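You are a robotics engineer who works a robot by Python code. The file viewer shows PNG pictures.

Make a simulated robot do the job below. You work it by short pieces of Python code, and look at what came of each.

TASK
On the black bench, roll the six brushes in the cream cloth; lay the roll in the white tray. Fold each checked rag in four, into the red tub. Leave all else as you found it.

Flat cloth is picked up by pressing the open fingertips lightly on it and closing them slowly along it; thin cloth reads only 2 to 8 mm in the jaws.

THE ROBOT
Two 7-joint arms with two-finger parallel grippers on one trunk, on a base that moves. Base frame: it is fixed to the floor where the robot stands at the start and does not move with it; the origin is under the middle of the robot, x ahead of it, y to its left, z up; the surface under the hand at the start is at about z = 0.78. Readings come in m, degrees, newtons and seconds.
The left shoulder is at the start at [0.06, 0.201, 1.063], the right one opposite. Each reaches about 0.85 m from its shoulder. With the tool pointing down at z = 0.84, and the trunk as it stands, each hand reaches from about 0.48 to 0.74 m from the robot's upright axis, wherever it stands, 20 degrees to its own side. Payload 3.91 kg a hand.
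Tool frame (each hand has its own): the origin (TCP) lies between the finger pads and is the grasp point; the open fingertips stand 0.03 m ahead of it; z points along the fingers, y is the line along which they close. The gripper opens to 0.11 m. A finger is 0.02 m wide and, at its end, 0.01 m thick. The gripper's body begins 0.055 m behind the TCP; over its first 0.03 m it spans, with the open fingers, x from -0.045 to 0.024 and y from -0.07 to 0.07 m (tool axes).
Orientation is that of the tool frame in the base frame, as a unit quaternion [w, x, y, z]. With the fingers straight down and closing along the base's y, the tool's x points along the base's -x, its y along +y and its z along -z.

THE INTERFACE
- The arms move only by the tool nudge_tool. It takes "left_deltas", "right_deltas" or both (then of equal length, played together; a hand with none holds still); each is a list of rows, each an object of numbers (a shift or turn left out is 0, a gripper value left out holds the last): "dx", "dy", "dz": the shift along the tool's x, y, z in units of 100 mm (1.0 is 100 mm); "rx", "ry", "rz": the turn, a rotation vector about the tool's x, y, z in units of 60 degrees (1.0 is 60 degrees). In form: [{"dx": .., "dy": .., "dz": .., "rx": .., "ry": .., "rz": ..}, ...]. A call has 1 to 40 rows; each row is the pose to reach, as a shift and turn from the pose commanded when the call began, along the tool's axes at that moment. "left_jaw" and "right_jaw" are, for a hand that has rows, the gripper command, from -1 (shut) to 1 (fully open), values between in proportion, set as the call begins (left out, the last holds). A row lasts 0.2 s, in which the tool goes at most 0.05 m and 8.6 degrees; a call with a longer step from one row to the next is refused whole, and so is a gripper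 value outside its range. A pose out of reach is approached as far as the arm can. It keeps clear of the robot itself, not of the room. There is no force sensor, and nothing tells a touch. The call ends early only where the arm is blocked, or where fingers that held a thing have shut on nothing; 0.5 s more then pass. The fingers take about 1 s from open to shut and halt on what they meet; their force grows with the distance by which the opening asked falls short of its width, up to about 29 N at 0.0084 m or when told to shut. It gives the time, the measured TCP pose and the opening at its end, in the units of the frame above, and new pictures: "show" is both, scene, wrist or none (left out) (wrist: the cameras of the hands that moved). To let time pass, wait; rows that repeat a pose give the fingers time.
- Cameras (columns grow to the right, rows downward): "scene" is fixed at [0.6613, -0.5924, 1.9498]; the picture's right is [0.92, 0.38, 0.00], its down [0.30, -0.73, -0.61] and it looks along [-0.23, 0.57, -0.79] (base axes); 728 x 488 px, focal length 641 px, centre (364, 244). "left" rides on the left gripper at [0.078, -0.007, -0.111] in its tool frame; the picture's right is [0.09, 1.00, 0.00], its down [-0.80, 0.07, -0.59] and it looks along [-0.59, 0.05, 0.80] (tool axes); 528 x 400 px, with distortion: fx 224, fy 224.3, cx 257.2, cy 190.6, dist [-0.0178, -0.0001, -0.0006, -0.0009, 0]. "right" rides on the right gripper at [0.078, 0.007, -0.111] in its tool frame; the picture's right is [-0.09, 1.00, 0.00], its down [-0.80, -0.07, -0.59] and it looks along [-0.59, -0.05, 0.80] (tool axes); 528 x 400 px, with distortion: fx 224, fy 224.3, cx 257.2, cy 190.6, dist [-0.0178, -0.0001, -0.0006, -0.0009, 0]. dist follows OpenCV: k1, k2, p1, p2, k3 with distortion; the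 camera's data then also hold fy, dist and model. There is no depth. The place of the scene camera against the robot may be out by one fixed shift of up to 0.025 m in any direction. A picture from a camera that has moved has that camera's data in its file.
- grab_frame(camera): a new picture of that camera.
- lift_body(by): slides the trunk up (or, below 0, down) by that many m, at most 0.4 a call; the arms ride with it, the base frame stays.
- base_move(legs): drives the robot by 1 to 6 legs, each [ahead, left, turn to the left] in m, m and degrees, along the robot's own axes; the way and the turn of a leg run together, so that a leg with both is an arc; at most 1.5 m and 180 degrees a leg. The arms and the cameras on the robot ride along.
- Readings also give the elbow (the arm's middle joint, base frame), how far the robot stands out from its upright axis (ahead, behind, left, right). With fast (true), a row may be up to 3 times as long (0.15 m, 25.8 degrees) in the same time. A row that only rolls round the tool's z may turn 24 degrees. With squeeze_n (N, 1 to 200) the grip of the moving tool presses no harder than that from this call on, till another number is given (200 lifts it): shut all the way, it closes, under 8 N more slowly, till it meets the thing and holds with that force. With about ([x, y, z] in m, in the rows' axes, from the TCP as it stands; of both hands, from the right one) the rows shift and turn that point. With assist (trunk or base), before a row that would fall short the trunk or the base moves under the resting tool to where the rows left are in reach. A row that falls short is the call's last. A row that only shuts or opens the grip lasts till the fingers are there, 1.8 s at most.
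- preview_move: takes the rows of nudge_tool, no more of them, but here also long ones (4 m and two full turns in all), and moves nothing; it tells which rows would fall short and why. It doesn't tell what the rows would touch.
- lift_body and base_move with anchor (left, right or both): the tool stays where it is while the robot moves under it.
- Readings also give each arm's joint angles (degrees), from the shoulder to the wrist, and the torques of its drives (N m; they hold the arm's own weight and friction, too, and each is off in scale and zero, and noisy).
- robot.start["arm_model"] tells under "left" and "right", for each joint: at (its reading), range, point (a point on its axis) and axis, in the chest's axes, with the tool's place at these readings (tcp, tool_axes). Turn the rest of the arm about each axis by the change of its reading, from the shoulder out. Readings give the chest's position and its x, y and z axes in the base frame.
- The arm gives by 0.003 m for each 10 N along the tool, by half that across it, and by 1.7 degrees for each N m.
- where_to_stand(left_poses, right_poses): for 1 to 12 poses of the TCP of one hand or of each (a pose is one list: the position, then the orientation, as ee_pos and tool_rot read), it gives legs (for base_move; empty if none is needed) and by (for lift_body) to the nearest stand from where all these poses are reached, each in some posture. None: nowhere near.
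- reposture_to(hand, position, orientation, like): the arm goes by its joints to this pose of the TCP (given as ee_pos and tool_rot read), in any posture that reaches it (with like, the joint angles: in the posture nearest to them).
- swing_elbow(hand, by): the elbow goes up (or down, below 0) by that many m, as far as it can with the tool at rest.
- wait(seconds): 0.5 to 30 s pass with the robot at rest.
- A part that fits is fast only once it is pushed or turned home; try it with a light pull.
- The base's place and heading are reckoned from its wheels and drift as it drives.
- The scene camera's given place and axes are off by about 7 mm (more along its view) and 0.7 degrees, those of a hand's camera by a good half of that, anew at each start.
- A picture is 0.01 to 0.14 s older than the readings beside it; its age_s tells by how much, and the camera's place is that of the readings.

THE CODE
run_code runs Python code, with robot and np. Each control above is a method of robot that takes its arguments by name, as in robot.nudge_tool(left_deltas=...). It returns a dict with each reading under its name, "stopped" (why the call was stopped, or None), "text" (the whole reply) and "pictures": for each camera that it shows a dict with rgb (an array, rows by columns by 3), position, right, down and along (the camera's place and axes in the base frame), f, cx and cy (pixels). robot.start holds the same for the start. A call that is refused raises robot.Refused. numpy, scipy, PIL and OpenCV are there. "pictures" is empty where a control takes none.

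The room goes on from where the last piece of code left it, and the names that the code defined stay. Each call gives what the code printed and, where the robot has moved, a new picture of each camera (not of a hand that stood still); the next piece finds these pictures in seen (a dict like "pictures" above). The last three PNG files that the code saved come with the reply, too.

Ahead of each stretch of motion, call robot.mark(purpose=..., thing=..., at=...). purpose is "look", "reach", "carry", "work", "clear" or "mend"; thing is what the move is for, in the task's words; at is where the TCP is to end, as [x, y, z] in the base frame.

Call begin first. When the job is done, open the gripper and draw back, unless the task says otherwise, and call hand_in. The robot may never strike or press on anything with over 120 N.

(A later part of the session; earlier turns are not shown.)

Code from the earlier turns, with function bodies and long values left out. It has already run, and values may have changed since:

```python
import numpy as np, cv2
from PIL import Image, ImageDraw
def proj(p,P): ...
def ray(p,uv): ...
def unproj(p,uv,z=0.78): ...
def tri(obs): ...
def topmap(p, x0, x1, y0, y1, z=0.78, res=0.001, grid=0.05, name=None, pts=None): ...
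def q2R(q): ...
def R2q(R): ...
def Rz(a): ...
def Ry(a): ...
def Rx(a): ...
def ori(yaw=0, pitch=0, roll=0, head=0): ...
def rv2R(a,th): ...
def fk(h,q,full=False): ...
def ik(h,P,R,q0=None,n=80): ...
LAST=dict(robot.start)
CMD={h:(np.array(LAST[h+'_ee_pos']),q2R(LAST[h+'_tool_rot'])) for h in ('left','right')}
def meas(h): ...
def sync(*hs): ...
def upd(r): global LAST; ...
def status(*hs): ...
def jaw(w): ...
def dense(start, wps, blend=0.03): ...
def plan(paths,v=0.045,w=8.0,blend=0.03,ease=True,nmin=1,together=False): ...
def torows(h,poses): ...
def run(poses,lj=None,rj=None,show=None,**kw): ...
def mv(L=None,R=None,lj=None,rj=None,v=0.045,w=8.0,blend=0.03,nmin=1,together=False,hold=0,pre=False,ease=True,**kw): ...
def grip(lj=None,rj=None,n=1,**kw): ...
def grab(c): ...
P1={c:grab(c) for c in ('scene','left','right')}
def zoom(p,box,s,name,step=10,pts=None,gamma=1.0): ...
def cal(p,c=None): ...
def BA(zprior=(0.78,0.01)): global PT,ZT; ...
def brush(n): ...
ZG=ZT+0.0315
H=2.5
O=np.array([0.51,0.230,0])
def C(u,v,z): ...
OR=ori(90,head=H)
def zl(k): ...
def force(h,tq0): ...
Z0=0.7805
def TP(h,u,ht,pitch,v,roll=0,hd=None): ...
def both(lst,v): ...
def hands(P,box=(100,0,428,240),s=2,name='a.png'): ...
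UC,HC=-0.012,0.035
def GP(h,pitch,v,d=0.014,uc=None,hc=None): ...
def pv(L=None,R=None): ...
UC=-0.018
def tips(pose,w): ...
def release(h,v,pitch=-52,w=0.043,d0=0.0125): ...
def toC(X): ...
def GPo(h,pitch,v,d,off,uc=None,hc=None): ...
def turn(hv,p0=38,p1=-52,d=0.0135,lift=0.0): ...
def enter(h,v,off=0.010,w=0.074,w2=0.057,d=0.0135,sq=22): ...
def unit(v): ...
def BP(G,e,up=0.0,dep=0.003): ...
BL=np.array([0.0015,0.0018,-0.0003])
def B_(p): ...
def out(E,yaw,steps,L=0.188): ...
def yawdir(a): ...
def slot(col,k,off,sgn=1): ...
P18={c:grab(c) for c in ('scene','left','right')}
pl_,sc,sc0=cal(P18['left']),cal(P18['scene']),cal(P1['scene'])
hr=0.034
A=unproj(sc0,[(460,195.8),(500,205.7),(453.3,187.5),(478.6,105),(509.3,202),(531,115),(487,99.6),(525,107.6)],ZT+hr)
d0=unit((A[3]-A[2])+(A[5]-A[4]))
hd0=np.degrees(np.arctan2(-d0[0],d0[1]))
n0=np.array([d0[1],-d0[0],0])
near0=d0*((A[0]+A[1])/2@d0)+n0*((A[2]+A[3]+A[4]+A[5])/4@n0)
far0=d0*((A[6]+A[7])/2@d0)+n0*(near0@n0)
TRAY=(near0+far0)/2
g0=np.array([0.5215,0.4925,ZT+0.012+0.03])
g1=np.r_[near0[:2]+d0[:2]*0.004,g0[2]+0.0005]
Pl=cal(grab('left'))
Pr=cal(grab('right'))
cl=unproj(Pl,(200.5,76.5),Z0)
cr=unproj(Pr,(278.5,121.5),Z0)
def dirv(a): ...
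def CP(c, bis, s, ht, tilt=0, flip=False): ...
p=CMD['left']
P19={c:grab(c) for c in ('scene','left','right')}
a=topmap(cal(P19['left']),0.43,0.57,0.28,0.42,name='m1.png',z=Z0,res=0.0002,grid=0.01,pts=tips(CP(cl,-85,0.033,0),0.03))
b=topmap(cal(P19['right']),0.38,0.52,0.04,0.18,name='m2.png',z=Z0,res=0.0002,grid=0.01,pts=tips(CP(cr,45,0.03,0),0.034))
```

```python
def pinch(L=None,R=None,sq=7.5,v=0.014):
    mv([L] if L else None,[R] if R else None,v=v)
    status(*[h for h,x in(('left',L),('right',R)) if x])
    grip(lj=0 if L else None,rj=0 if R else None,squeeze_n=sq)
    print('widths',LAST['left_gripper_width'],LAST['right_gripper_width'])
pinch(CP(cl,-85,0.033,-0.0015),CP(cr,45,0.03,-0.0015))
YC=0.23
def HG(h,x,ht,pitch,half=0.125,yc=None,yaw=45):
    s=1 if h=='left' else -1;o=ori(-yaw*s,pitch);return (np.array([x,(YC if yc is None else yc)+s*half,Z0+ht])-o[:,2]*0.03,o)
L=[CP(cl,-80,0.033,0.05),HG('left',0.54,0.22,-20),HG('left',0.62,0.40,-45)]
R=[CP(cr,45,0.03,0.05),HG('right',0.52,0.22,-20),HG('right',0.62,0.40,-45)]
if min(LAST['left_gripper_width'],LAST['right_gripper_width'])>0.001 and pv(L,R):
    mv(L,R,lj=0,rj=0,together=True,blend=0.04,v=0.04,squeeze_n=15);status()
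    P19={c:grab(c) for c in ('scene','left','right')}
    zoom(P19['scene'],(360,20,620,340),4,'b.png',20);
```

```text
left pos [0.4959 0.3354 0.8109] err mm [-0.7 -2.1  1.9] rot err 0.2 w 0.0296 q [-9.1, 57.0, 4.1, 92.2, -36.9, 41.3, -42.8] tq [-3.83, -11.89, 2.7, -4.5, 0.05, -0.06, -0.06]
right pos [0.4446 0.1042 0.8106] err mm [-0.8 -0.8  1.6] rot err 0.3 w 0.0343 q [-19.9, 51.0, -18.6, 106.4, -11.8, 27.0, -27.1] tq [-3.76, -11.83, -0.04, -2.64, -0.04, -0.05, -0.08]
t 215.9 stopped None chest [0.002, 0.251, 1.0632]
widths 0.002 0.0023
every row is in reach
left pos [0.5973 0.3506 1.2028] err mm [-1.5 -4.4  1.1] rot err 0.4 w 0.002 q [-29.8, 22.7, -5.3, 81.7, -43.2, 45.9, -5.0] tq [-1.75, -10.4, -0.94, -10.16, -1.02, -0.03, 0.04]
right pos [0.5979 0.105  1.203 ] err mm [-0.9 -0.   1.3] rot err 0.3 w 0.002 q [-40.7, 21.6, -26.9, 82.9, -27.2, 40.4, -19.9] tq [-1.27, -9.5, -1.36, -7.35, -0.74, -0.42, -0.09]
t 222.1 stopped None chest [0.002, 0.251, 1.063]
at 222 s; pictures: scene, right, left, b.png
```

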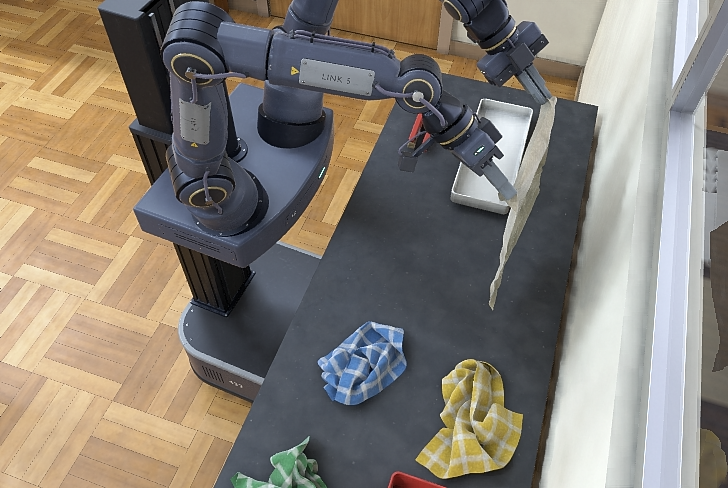

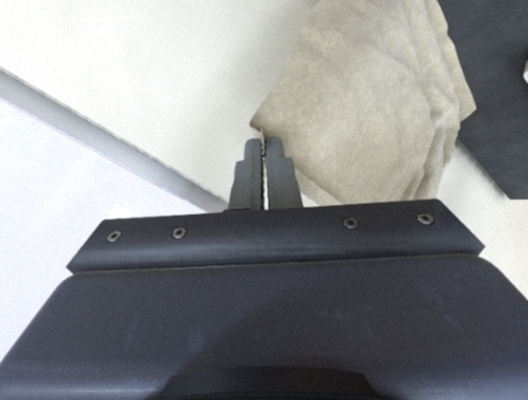

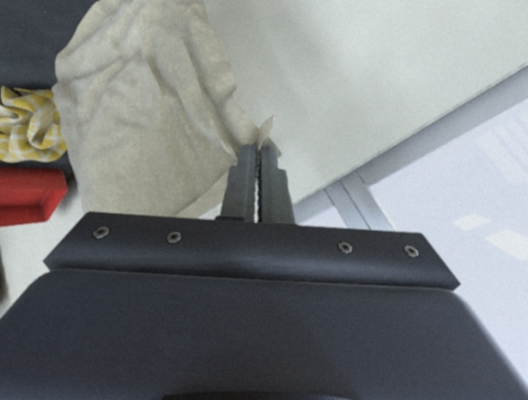

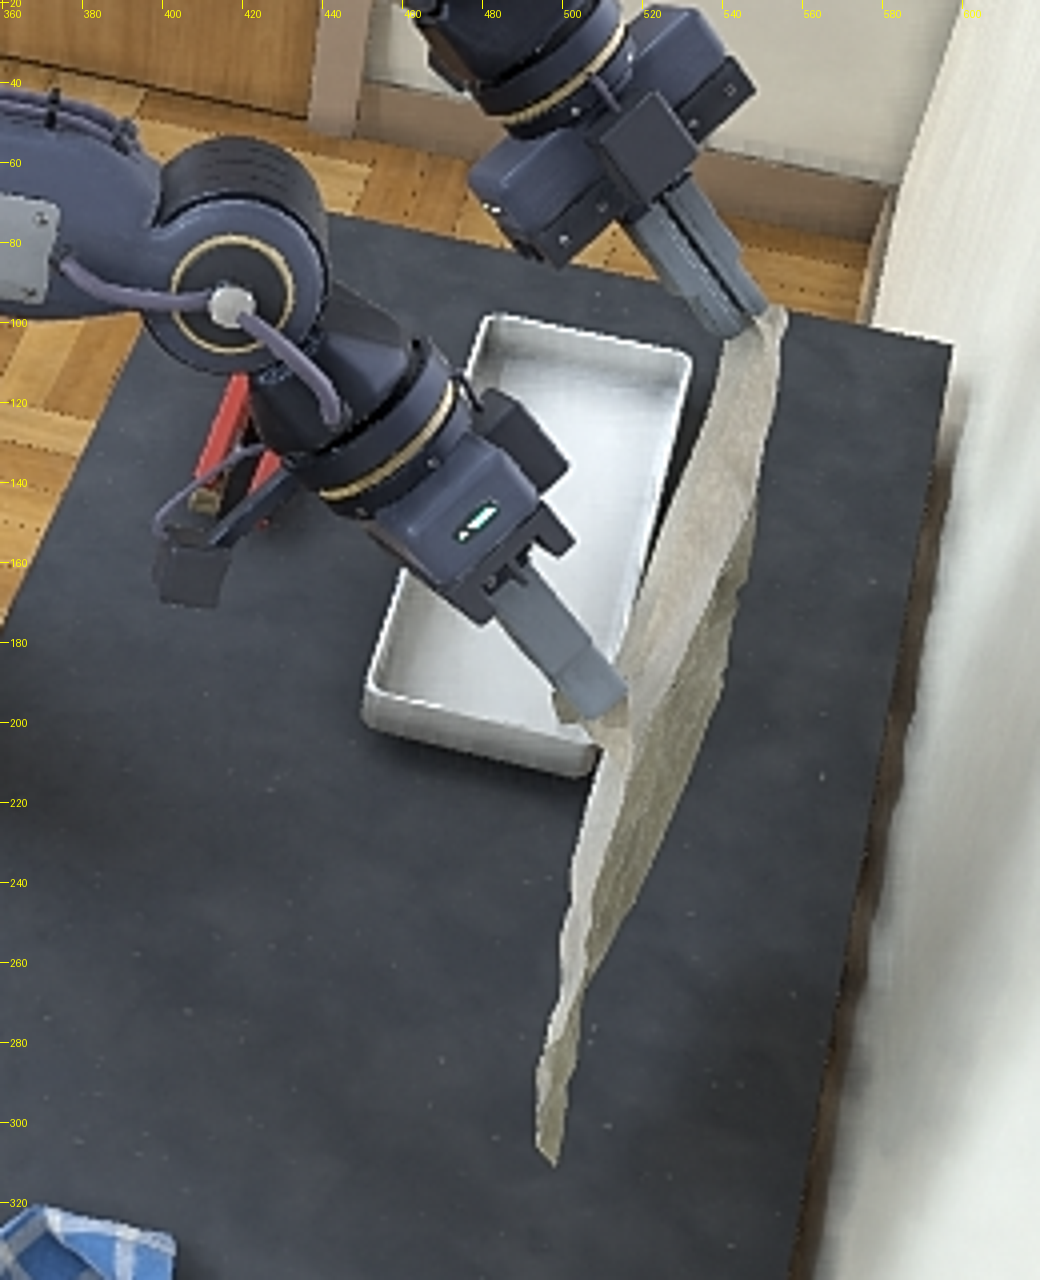

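```python
def planemap(p,o,ex,ey,w,h,res=0.001):
    X,Y=np.meshgrid(np.arange(0,w,res),np.arange(0,h,res))
    uv=proj(p,np.asarray(o)+X[...,None]*np.asarray(ex)+Y[...,None]*np.asarray(ey)).astype(np.float32)
    return cv2.remap(p['rgb'],uv[...,0],uv[...,1],cv2.INTER_CUBIC)
ims=[planemap(cal(P19[c]),[0.622,0.45,1.22],[0,-1,0],[0,0,-1],0.45,0.45,0.0006) for c in('left','right')]
Image.fromarray(np.hstack(ims)).save('a.png')
a=zoom(P19['left'],(30,0,300,230),3,None,0);b=zoom(P19['right'],(230,0,500,230),3,None,0)
Image.fromarray(np.hstack([np.array(a),np.array(b)])).save('b.png')
```

```text
at 222 s; pictures: a.png, b.png
```

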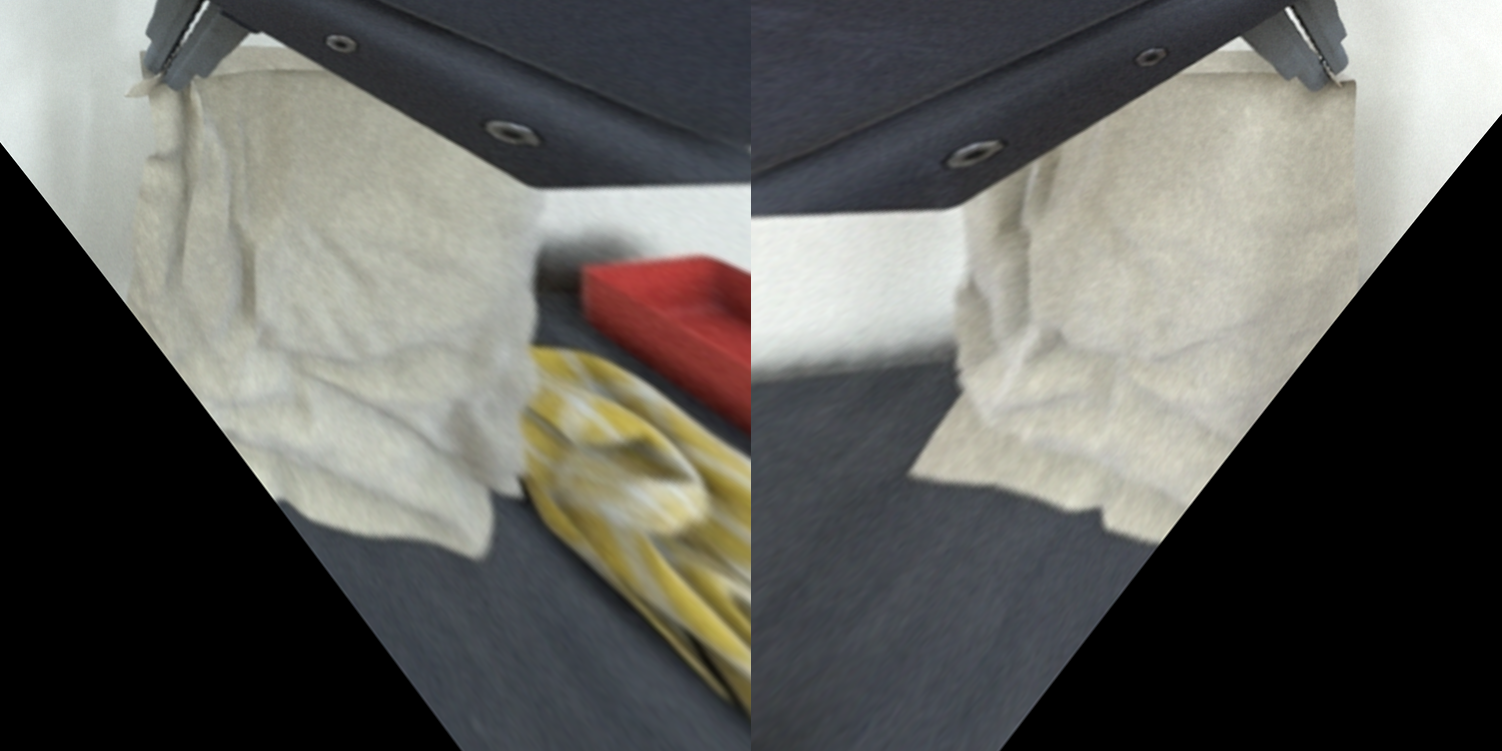

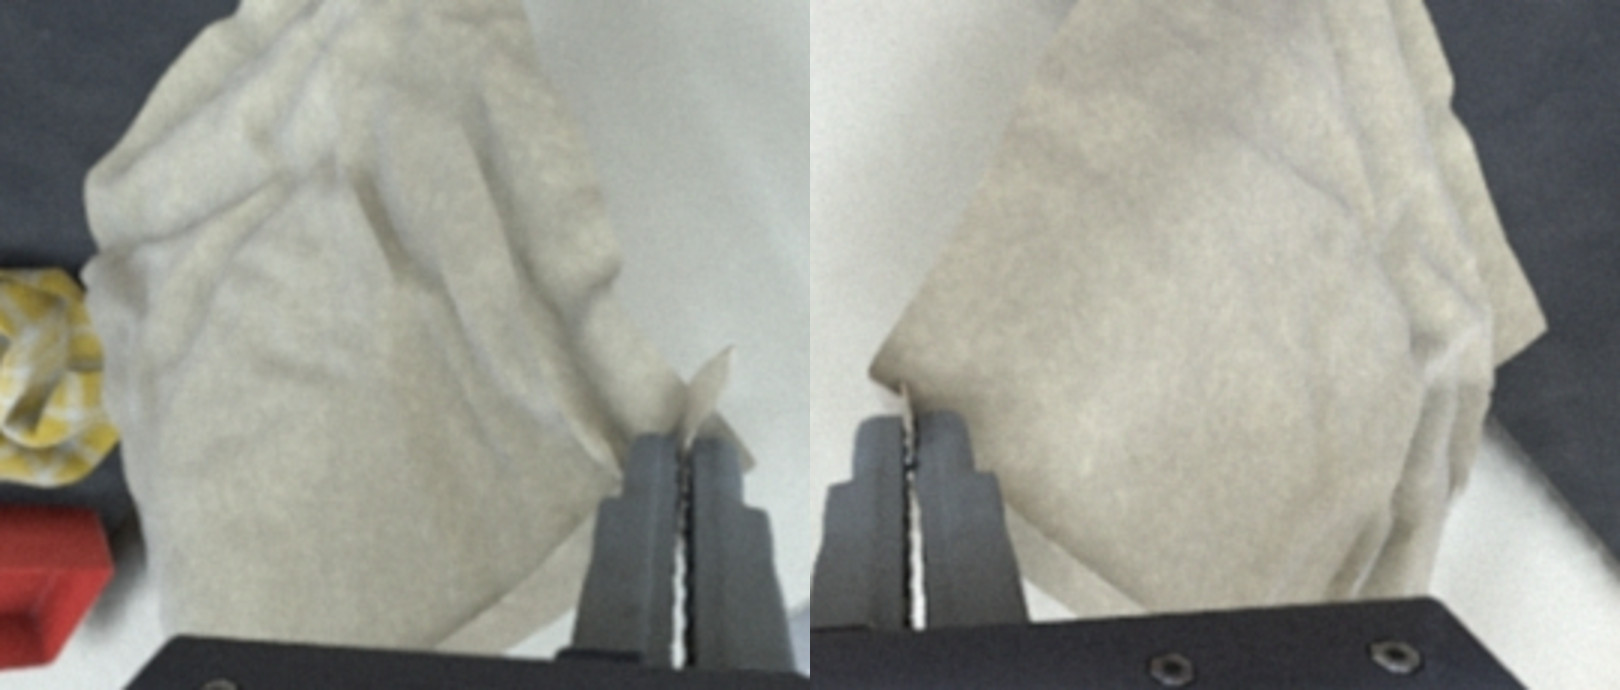

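```python
path=[(0.69,0.335,-50),(0.665,0.28,-45),(0.55,0.15,-25),(0.44,0.045,-8),(0.38,0.015,0),(0.325,0.008,0)]
L=[HG('left',x,h,p,0.1215) for x,h,p in path];R=[HG('right',x,h,p,0.1215) for x,h,p in path]
if pv(L,R):
    mv(L,R,together=True,blend=0.04,v=0.032);status()
    P19={c:grab(c) for c in ('scene','left','right')}
    topmap(cal(P19['scene']),0.25,0.78,0.0,0.5,name='m1.png',z=Z0,res=0.0005)
```

```text
every row is in reach
left pos [0.3241 0.3499 0.8184] err mm [-0.9 -1.6 -0.1] rot err 0.2 w 0.002 q [-26.9, 45.6, -10.7, 128.6, -42.3, 17.2, 15.7] tq [-2.36, -9.15, 0.58, -1.82, 0.05, 0.34, -0.03]
right pos [0.3238 0.1075 0.8185] err mm [-1.2 -1.   0. ] rot err 0.4 w 0.002 q [-29.0, 44.3, -22.6, 130.7, -18.5, 11.9, -15.3] tq [-3.15, -10.36, -1.15, -0.94, -0.15, 0.1, -0.07]
t 228.6 stopped None chest [0.002, 0.2509, 1.0626]
at 229 s; pictures: scene, right, left, m1.png
```

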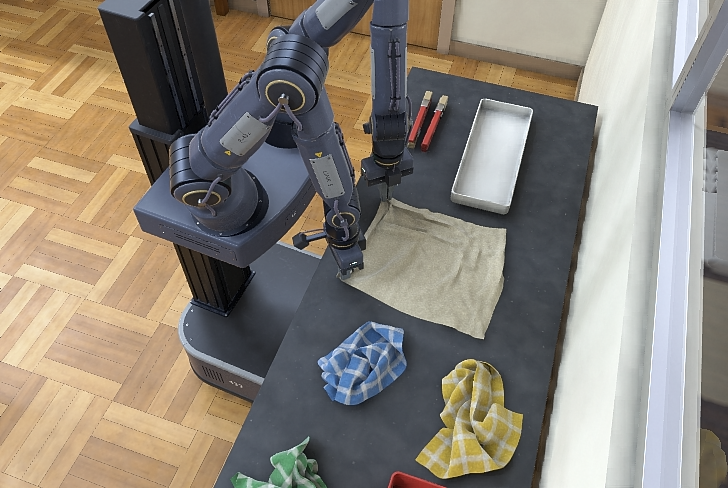

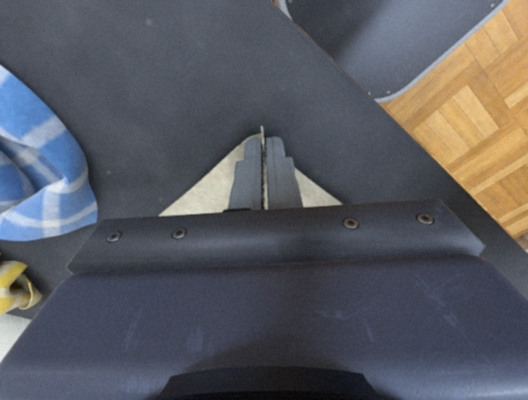

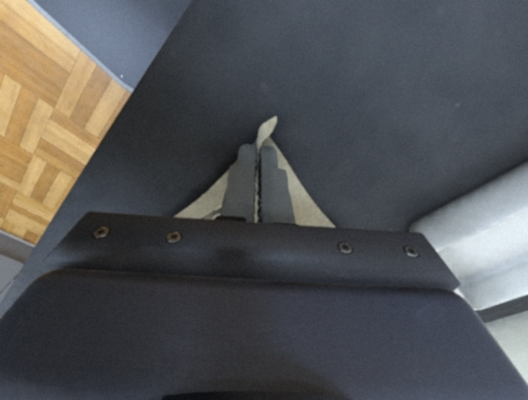

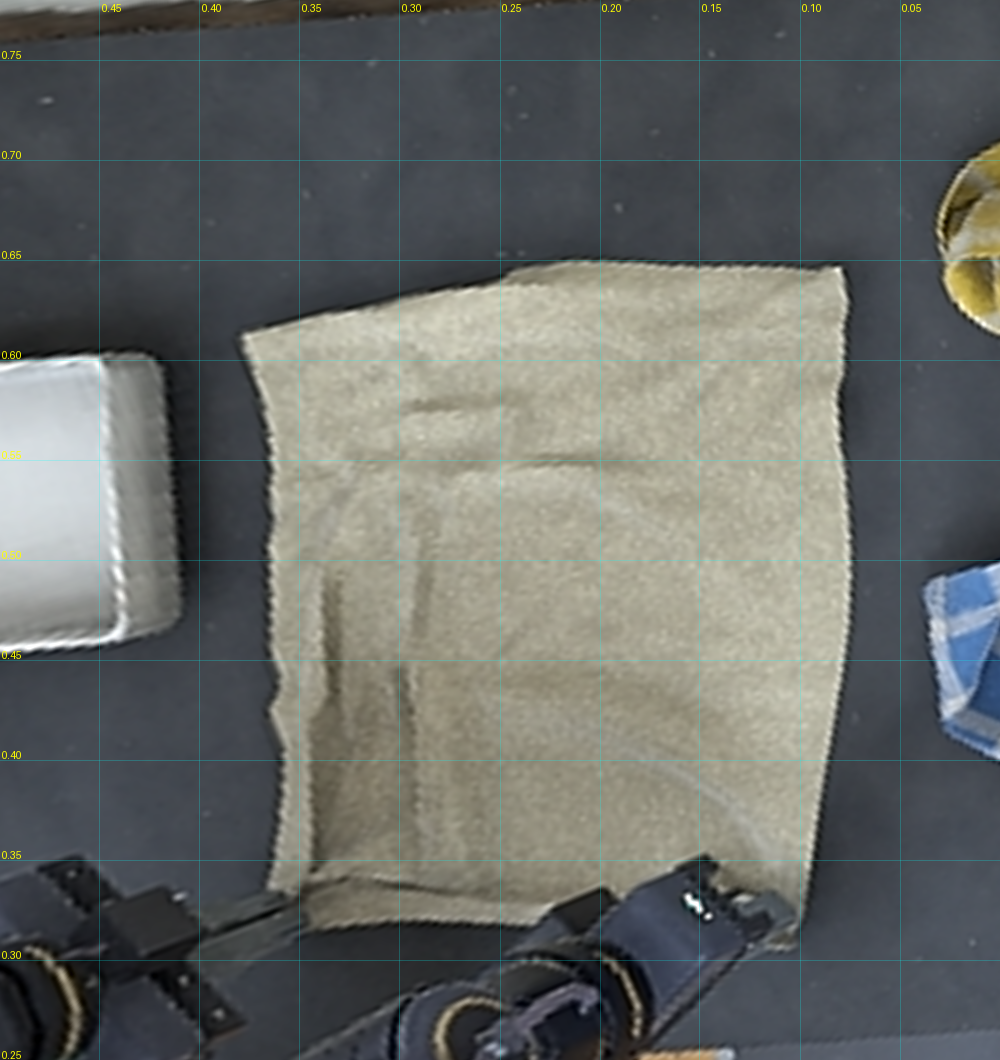

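```python
mv([HG('left',0.322,0.002,0,0.1215)],[HG('right',0.322,0.002,0,0.1215)],v=0.006)
grip(lj=0.03,rj=0.03,squeeze_n=200)
Sc=np.array([0.3268,0.6405,0]);oS=ori(-90+4)
pl,pr=CMD['left'],CMD['right']
L=[(pl[0]+[0,0,0.07],pl[1]),(np.r_[Sc[:2],0.885],oS)]
R=[(pr[0]+[0,0,0.06],pr[1]),([0.58,0.03,0.895],OR)]
robot.mark(purpose='mend',thing='brushes',at=[Sc[0],Sc[1],ZG])
mv(L,R,blend=0.025);status()
P20={c:grab(c) for c in ('scene','left','right')}
topmap(cal(P20['left']),0.26,0.40,0.52,0.76,name='m2.png',z=ZT+0.03,res=0.0002,grid=0.01,pts=tips((np.r_[Sc[:2],0.885],oS),0.075))
topmap(cal(P20['scene']),0.25,0.78,0.0,0.5,name='m1.png',z=Z0,res=0.0005);
```

```text
left pos [0.3257 0.639  0.8854] err mm [-1.1 -1.5  0.4] rot err 0.3 w 0.03 q [33.5, 17.4, 1.3, 120.5, -31.4, 35.2, -93.1] tq [-2.06, -9.16, 1.43, -4.16, -0.11, -0.1, 0.07]
right pos [0.5795 0.0293 0.8951] err mm [-0.5 -0.7  0.1] rot err 0.3 w 0.03 q [-1.1, 50.3, -2.6, 73.7, -21.4, 57.8, -81.8] tq [-6.25, -16.58, 1.29, -5.23, 0.02, 0.06, -0.06]
t 233.3 stopped None chest [0.0021, 0.2514, 1.0625]
at 233 s; pictures: scene, right, left, m2.png, m1.png
```

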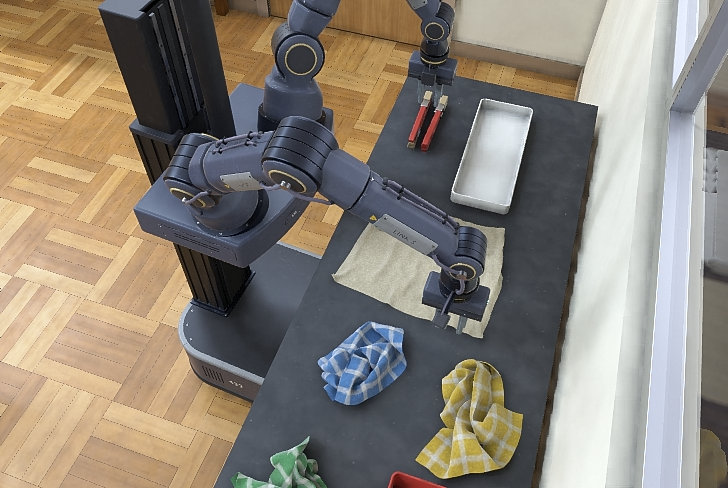

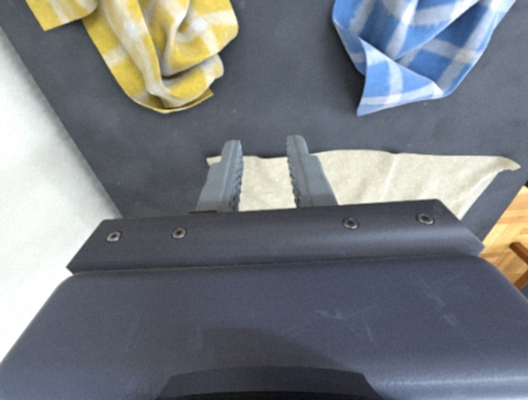

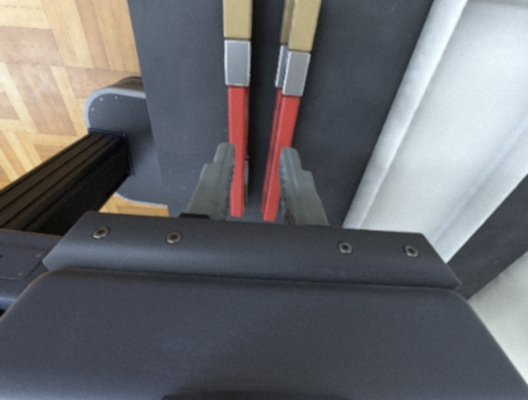

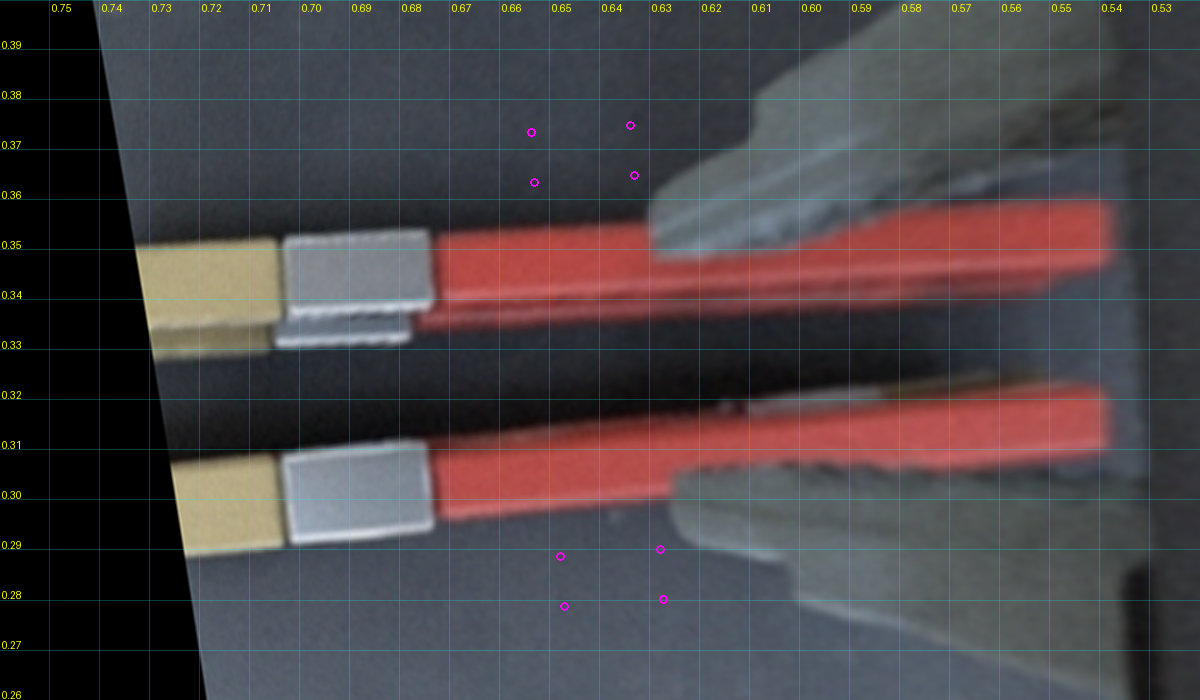

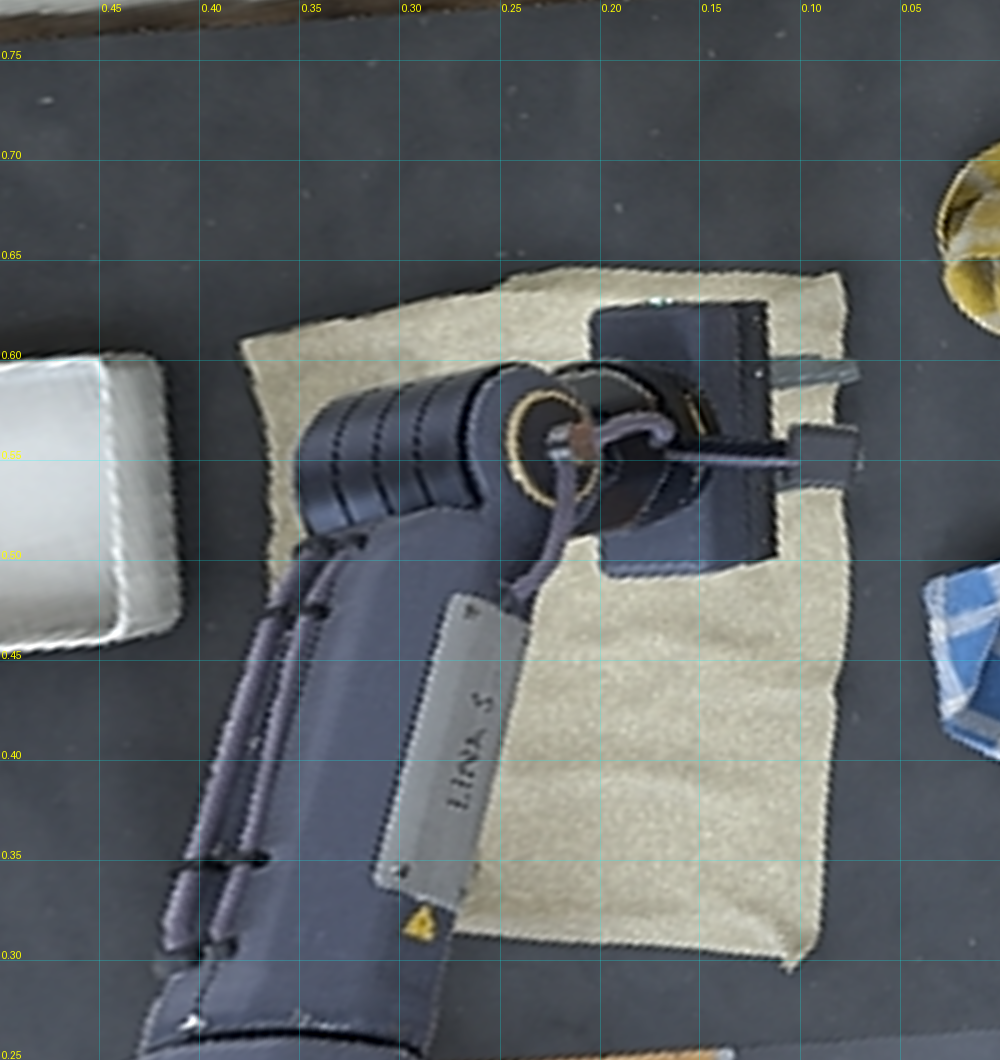

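```python
g=np.array([0.3272,0.6405,ZG])
mv([(g+BL+[0,0,0.045],oS),(g+BL,oS)],lj=0.075,v=0.02)
grip(lj=0,squeeze_n=6);status('left')
Pq=grab('left');zoom(Pq,(180,0,340,230),5,'a.png',10);
```

```text
left pos [0.3282 0.6415 0.8114] err mm [-0.5 -0.8  0.7] rot err 0.3 w 0.0316 q [32.8, 30.3, -4.2, 119.4, -38.8, 23.0, -86.9] tq [-2.38, -10.84, 1.28, -2.99, -0.06, -0.07, 0.06]
t 239.7 stopped None chest [0.0023, 0.2515, 1.0625]
at 240 s; pictures: scene, left, a.png
```

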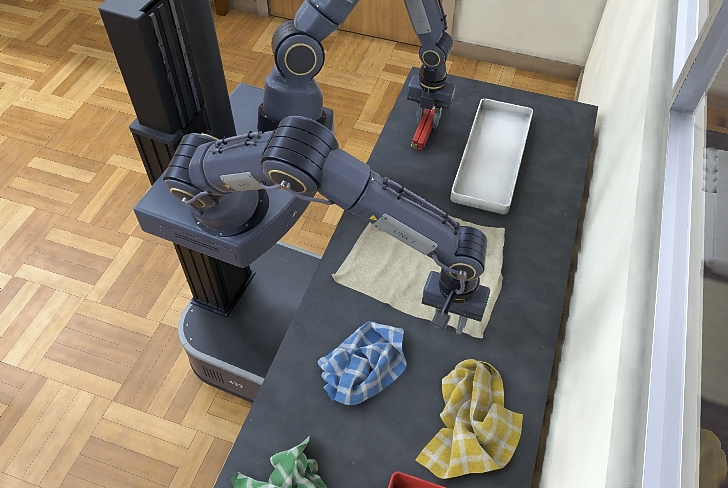

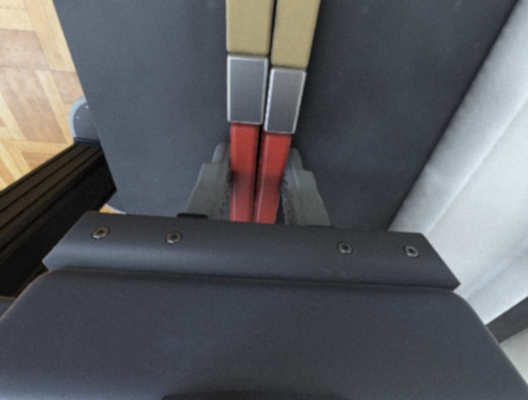

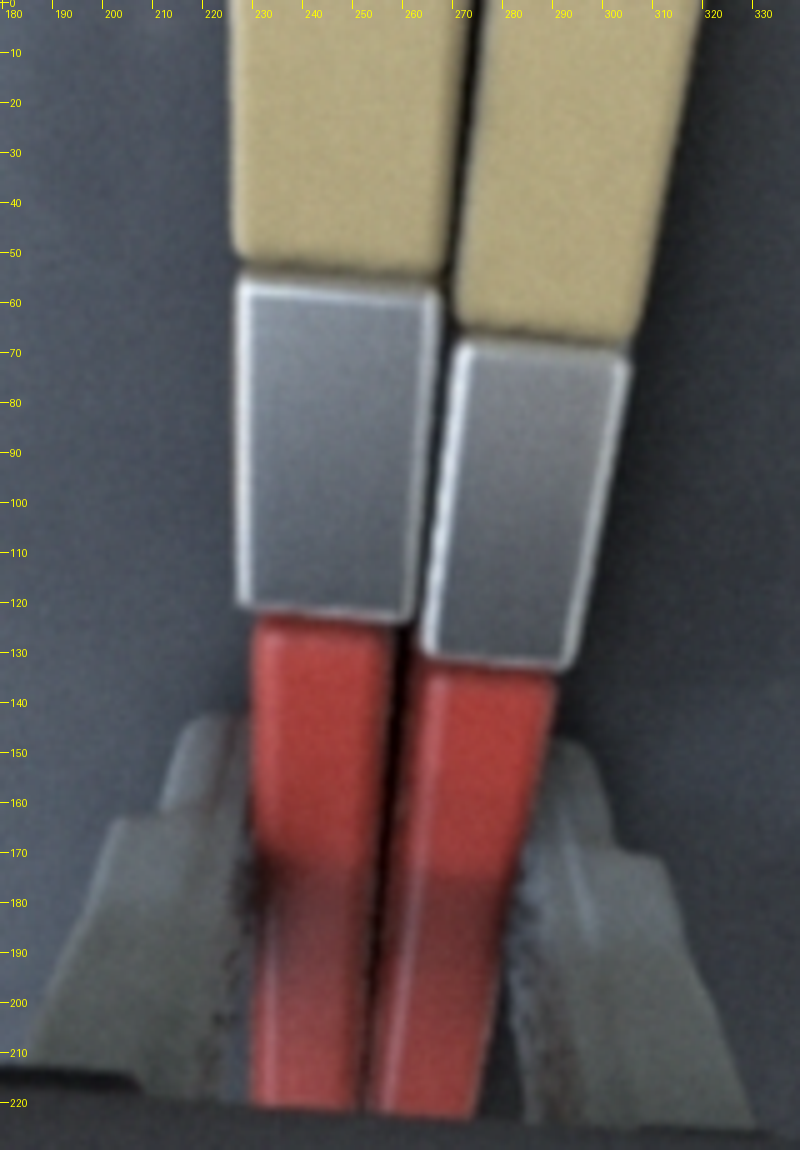

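```python
status()
```

```text
left pos [0.3282 0.6415 0.8114] err mm [-0.5 -0.8  0.7] rot err 0.3 w 0.0316 q [32.8, 30.3, -4.2, 119.4, -38.8, 23.0, -86.9] tq [-2.38, -10.84, 1.28, -2.99, -0.06, -0.07, 0.06]
right pos [0.5794 0.0295 0.895 ] err mm [-0.6 -0.5  0. ] rot err 0.2 w 0.03 q [-1.2, 50.2, -2.6, 73.8, -21.4, 57.6, -81.7] tq [-6.01, -16.92, 1.29, -5.02, -0.04, -0.02, -0.06]
t 239.7 stopped None chest [0.0023, 0.2515, 1.0625]
at 240 s; pictures: none, as the robot has not moved
```

```python
S=cal(grab('scene'));Lp=cal(grab('left'));Rp=cal(grab('right'))
Image.fromarray(S['rgb']).resize((1456,976),Image.BICUBIC).save('a.png')
topmap(S,0.2,0.82,-0.1,0.8,res=0.001,name='b.png')
Image.fromarray(np.hstack([Lp['rgb'],Rp['rgb']])).save('c.png')
print(BL, O,H,UC,HC,ZG,Z0)
print(CMD['left'])
```

```text
[ 0.0015  0.0018 -0.0003] [0.51 0.23 0.  ] 2.5 -0.018 0.035 0.8110074114153022 0.7805
(array([0.3287    , 0.6423    , 0.81070741]), array([[-0.06975647,  0.99756405,  0.        ],
       [ 0.99756405,  0.06975647,  0.        ],
       [ 0.        ,  0.        , -1.        ]]))
at 242 s; pictures: a.png, b.png, c.png
```

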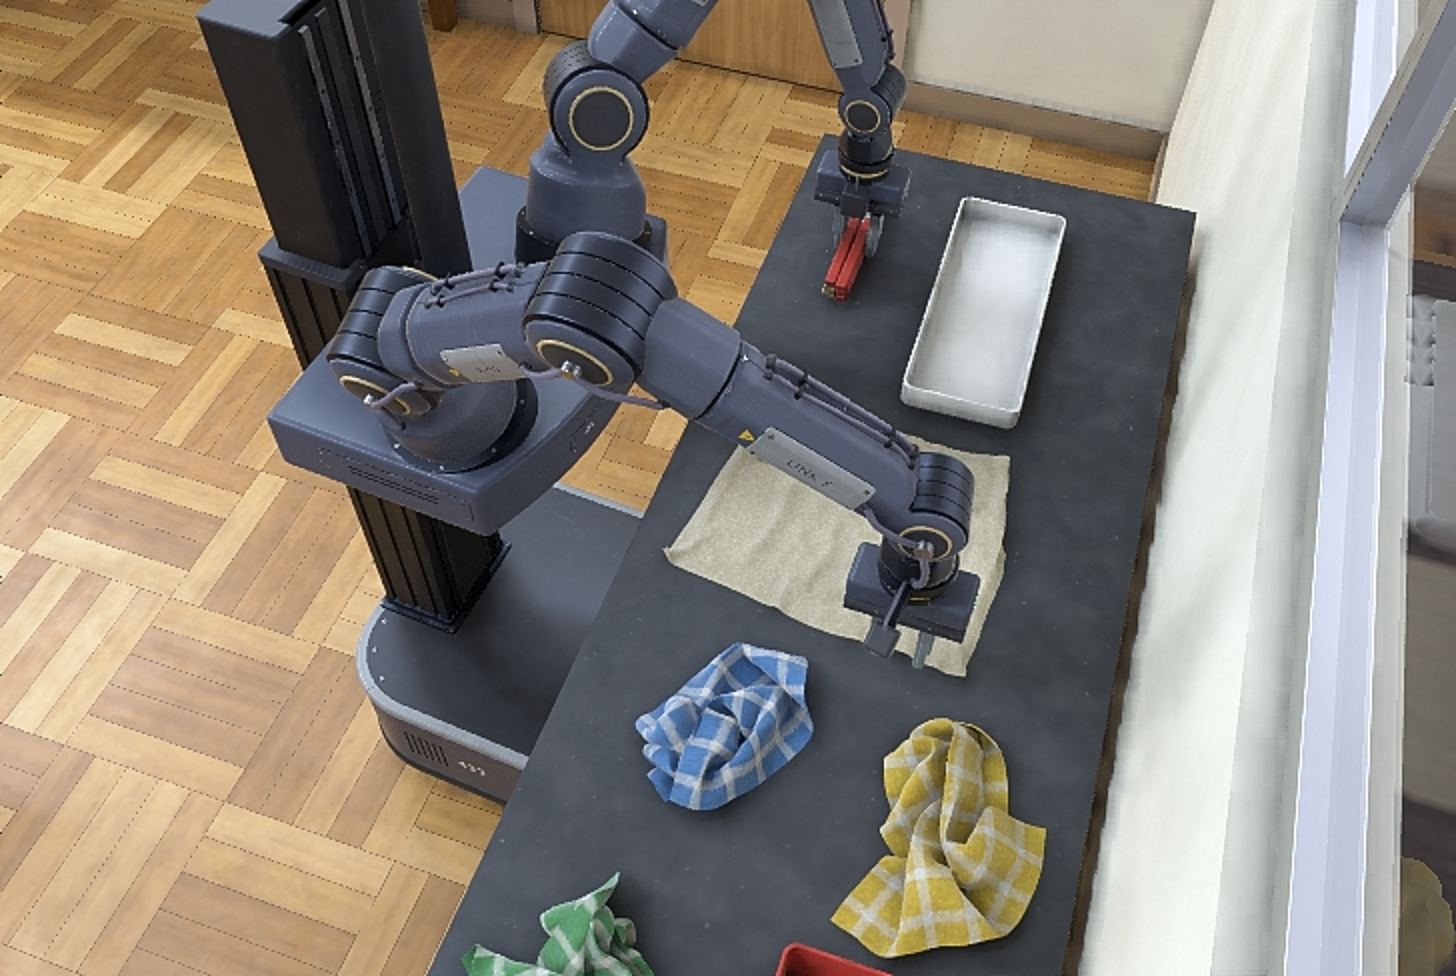

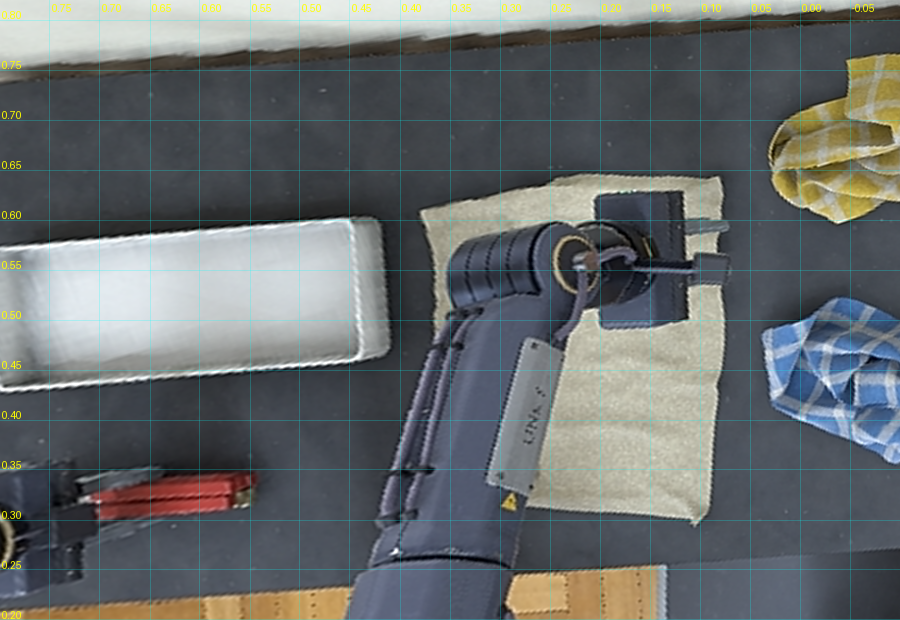

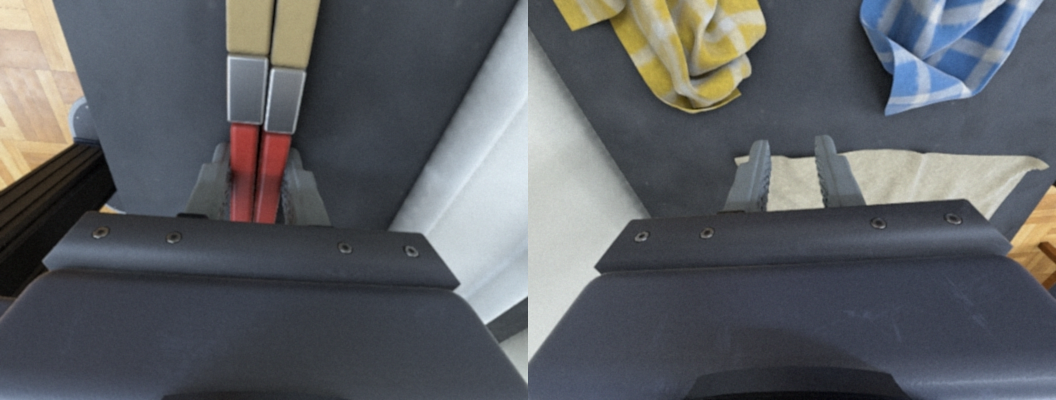

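```python
O=np.array([0.51,0.224,0]);H=1
OL=ori(-90,head=H);OR=ori(90,head=H)
robot.mark(purpose='carry',thing='six brushes',at=[0.497,0.224,0.814])
grip(lj=0,squeeze_n=14)
p0,R0=CMD['left']
mv(L=[(p0+[0,0,0.02],R0),(p0+[0.003,-0.02,0.055],R0)],v=0.018)
status('left')
S=cal(grab('scene'));Lp=cal(grab('left'))
zoom(S,(370,60,540,230),5,'a.png',0)
zoom(Lp,(150,0,380,240),4,'b.png',0)
```

```text
left pos [0.3305 0.6207 0.8657] err mm [-1.2 -1.6 -0. ] rot err 0.3 w 0.0316 q [30.0, 20.9, -0.3, 122.1, -35.0, 31.2, -86.8] tq [-2.13, -9.4, 2.13, -4.67, 0.04, 0.06, -0.02]
t 243.9 stopped None chest [0.0022, 0.2514, 1.0625]
at 244 s; pictures: scene, left, a.png, b.png
```

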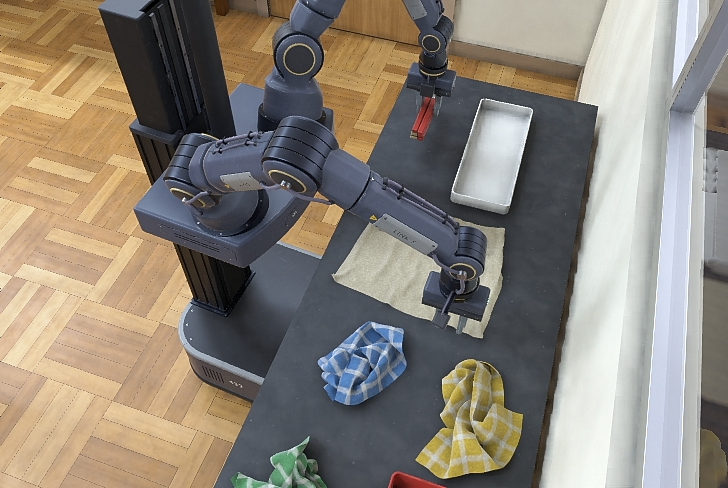

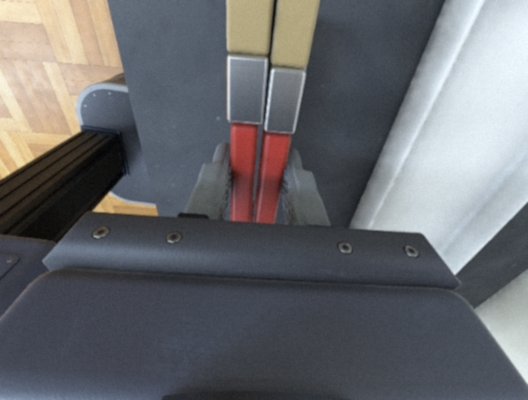

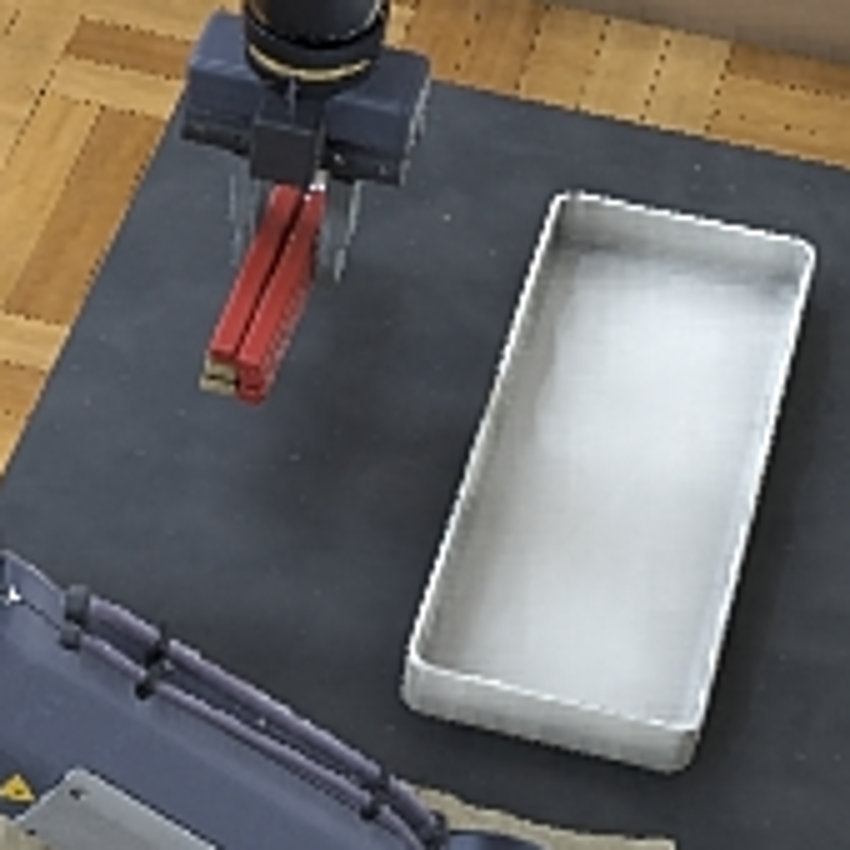

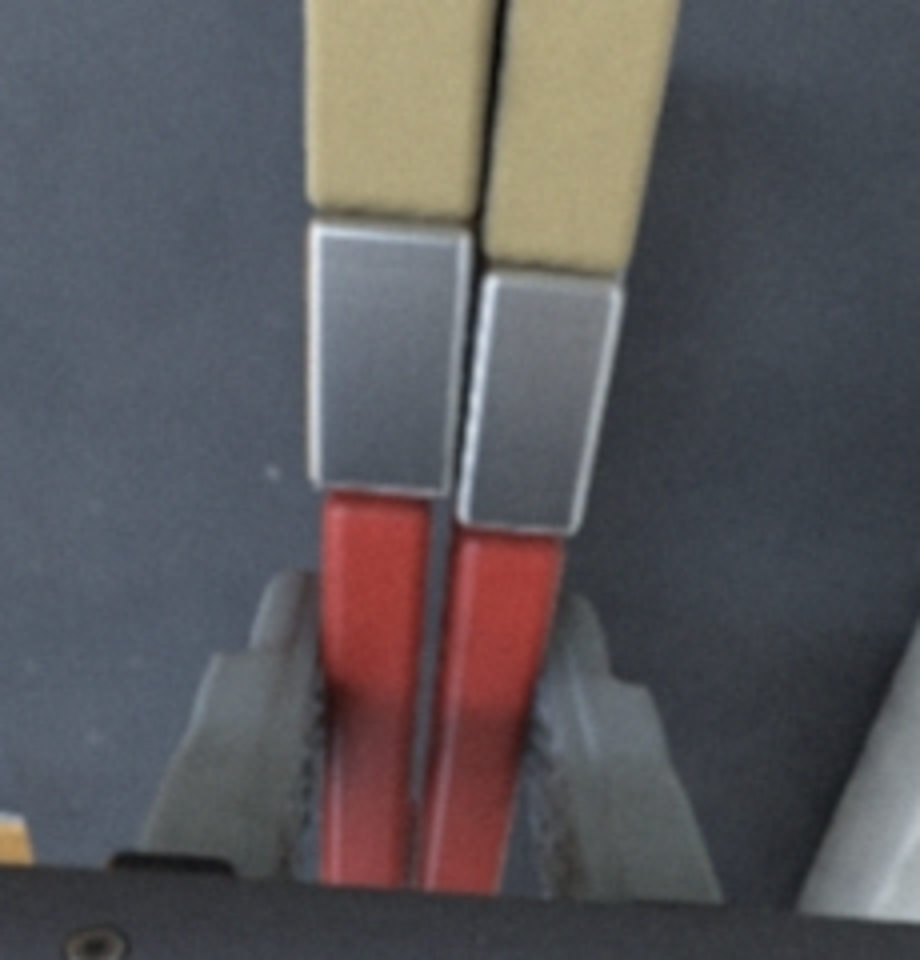

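```python
tq0=np.array(LAST['left_joint torques'])
g=np.array([0.497,0.224,0.8132])
mv(L=[(np.array([0.38,0.42,0.872]),ori(-88)),(g+[0,0.0,0.052]+BL,OL),(g+[0,0,0.012]+BL,OL)],v=0.035,blend=0.04)
mv(L=[(g+BL+[0,0,0.0003],OL)],v=0.007)
status('left')
S=cal(grab('scene'));Lp=cal(grab('left'));Rp=cal(grab('right'))
topmap(S,0.25,0.72,0.0,0.45,res=0.0006,name='a.png')
topmap(Lp,0.3,0.7,0.15,0.45,res=0.0006,name='b.png')
```

```text
left pos [0.4967 0.2245 0.8128] err mm [-1.8 -1.3 -0.4] rot err 0.3 w 0.0316 q [-20.1, 65.1, 6.6, 82.1, -34.8, 46.8, -38.0] tq [-4.72, -15.57, 3.57, -5.7, -0.11, -0.01, 0.07]
t 251.0 stopped None chest [0.0029, 0.2503, 1.0625]
at 251 s; pictures: scene, left, a.png, b.png
```

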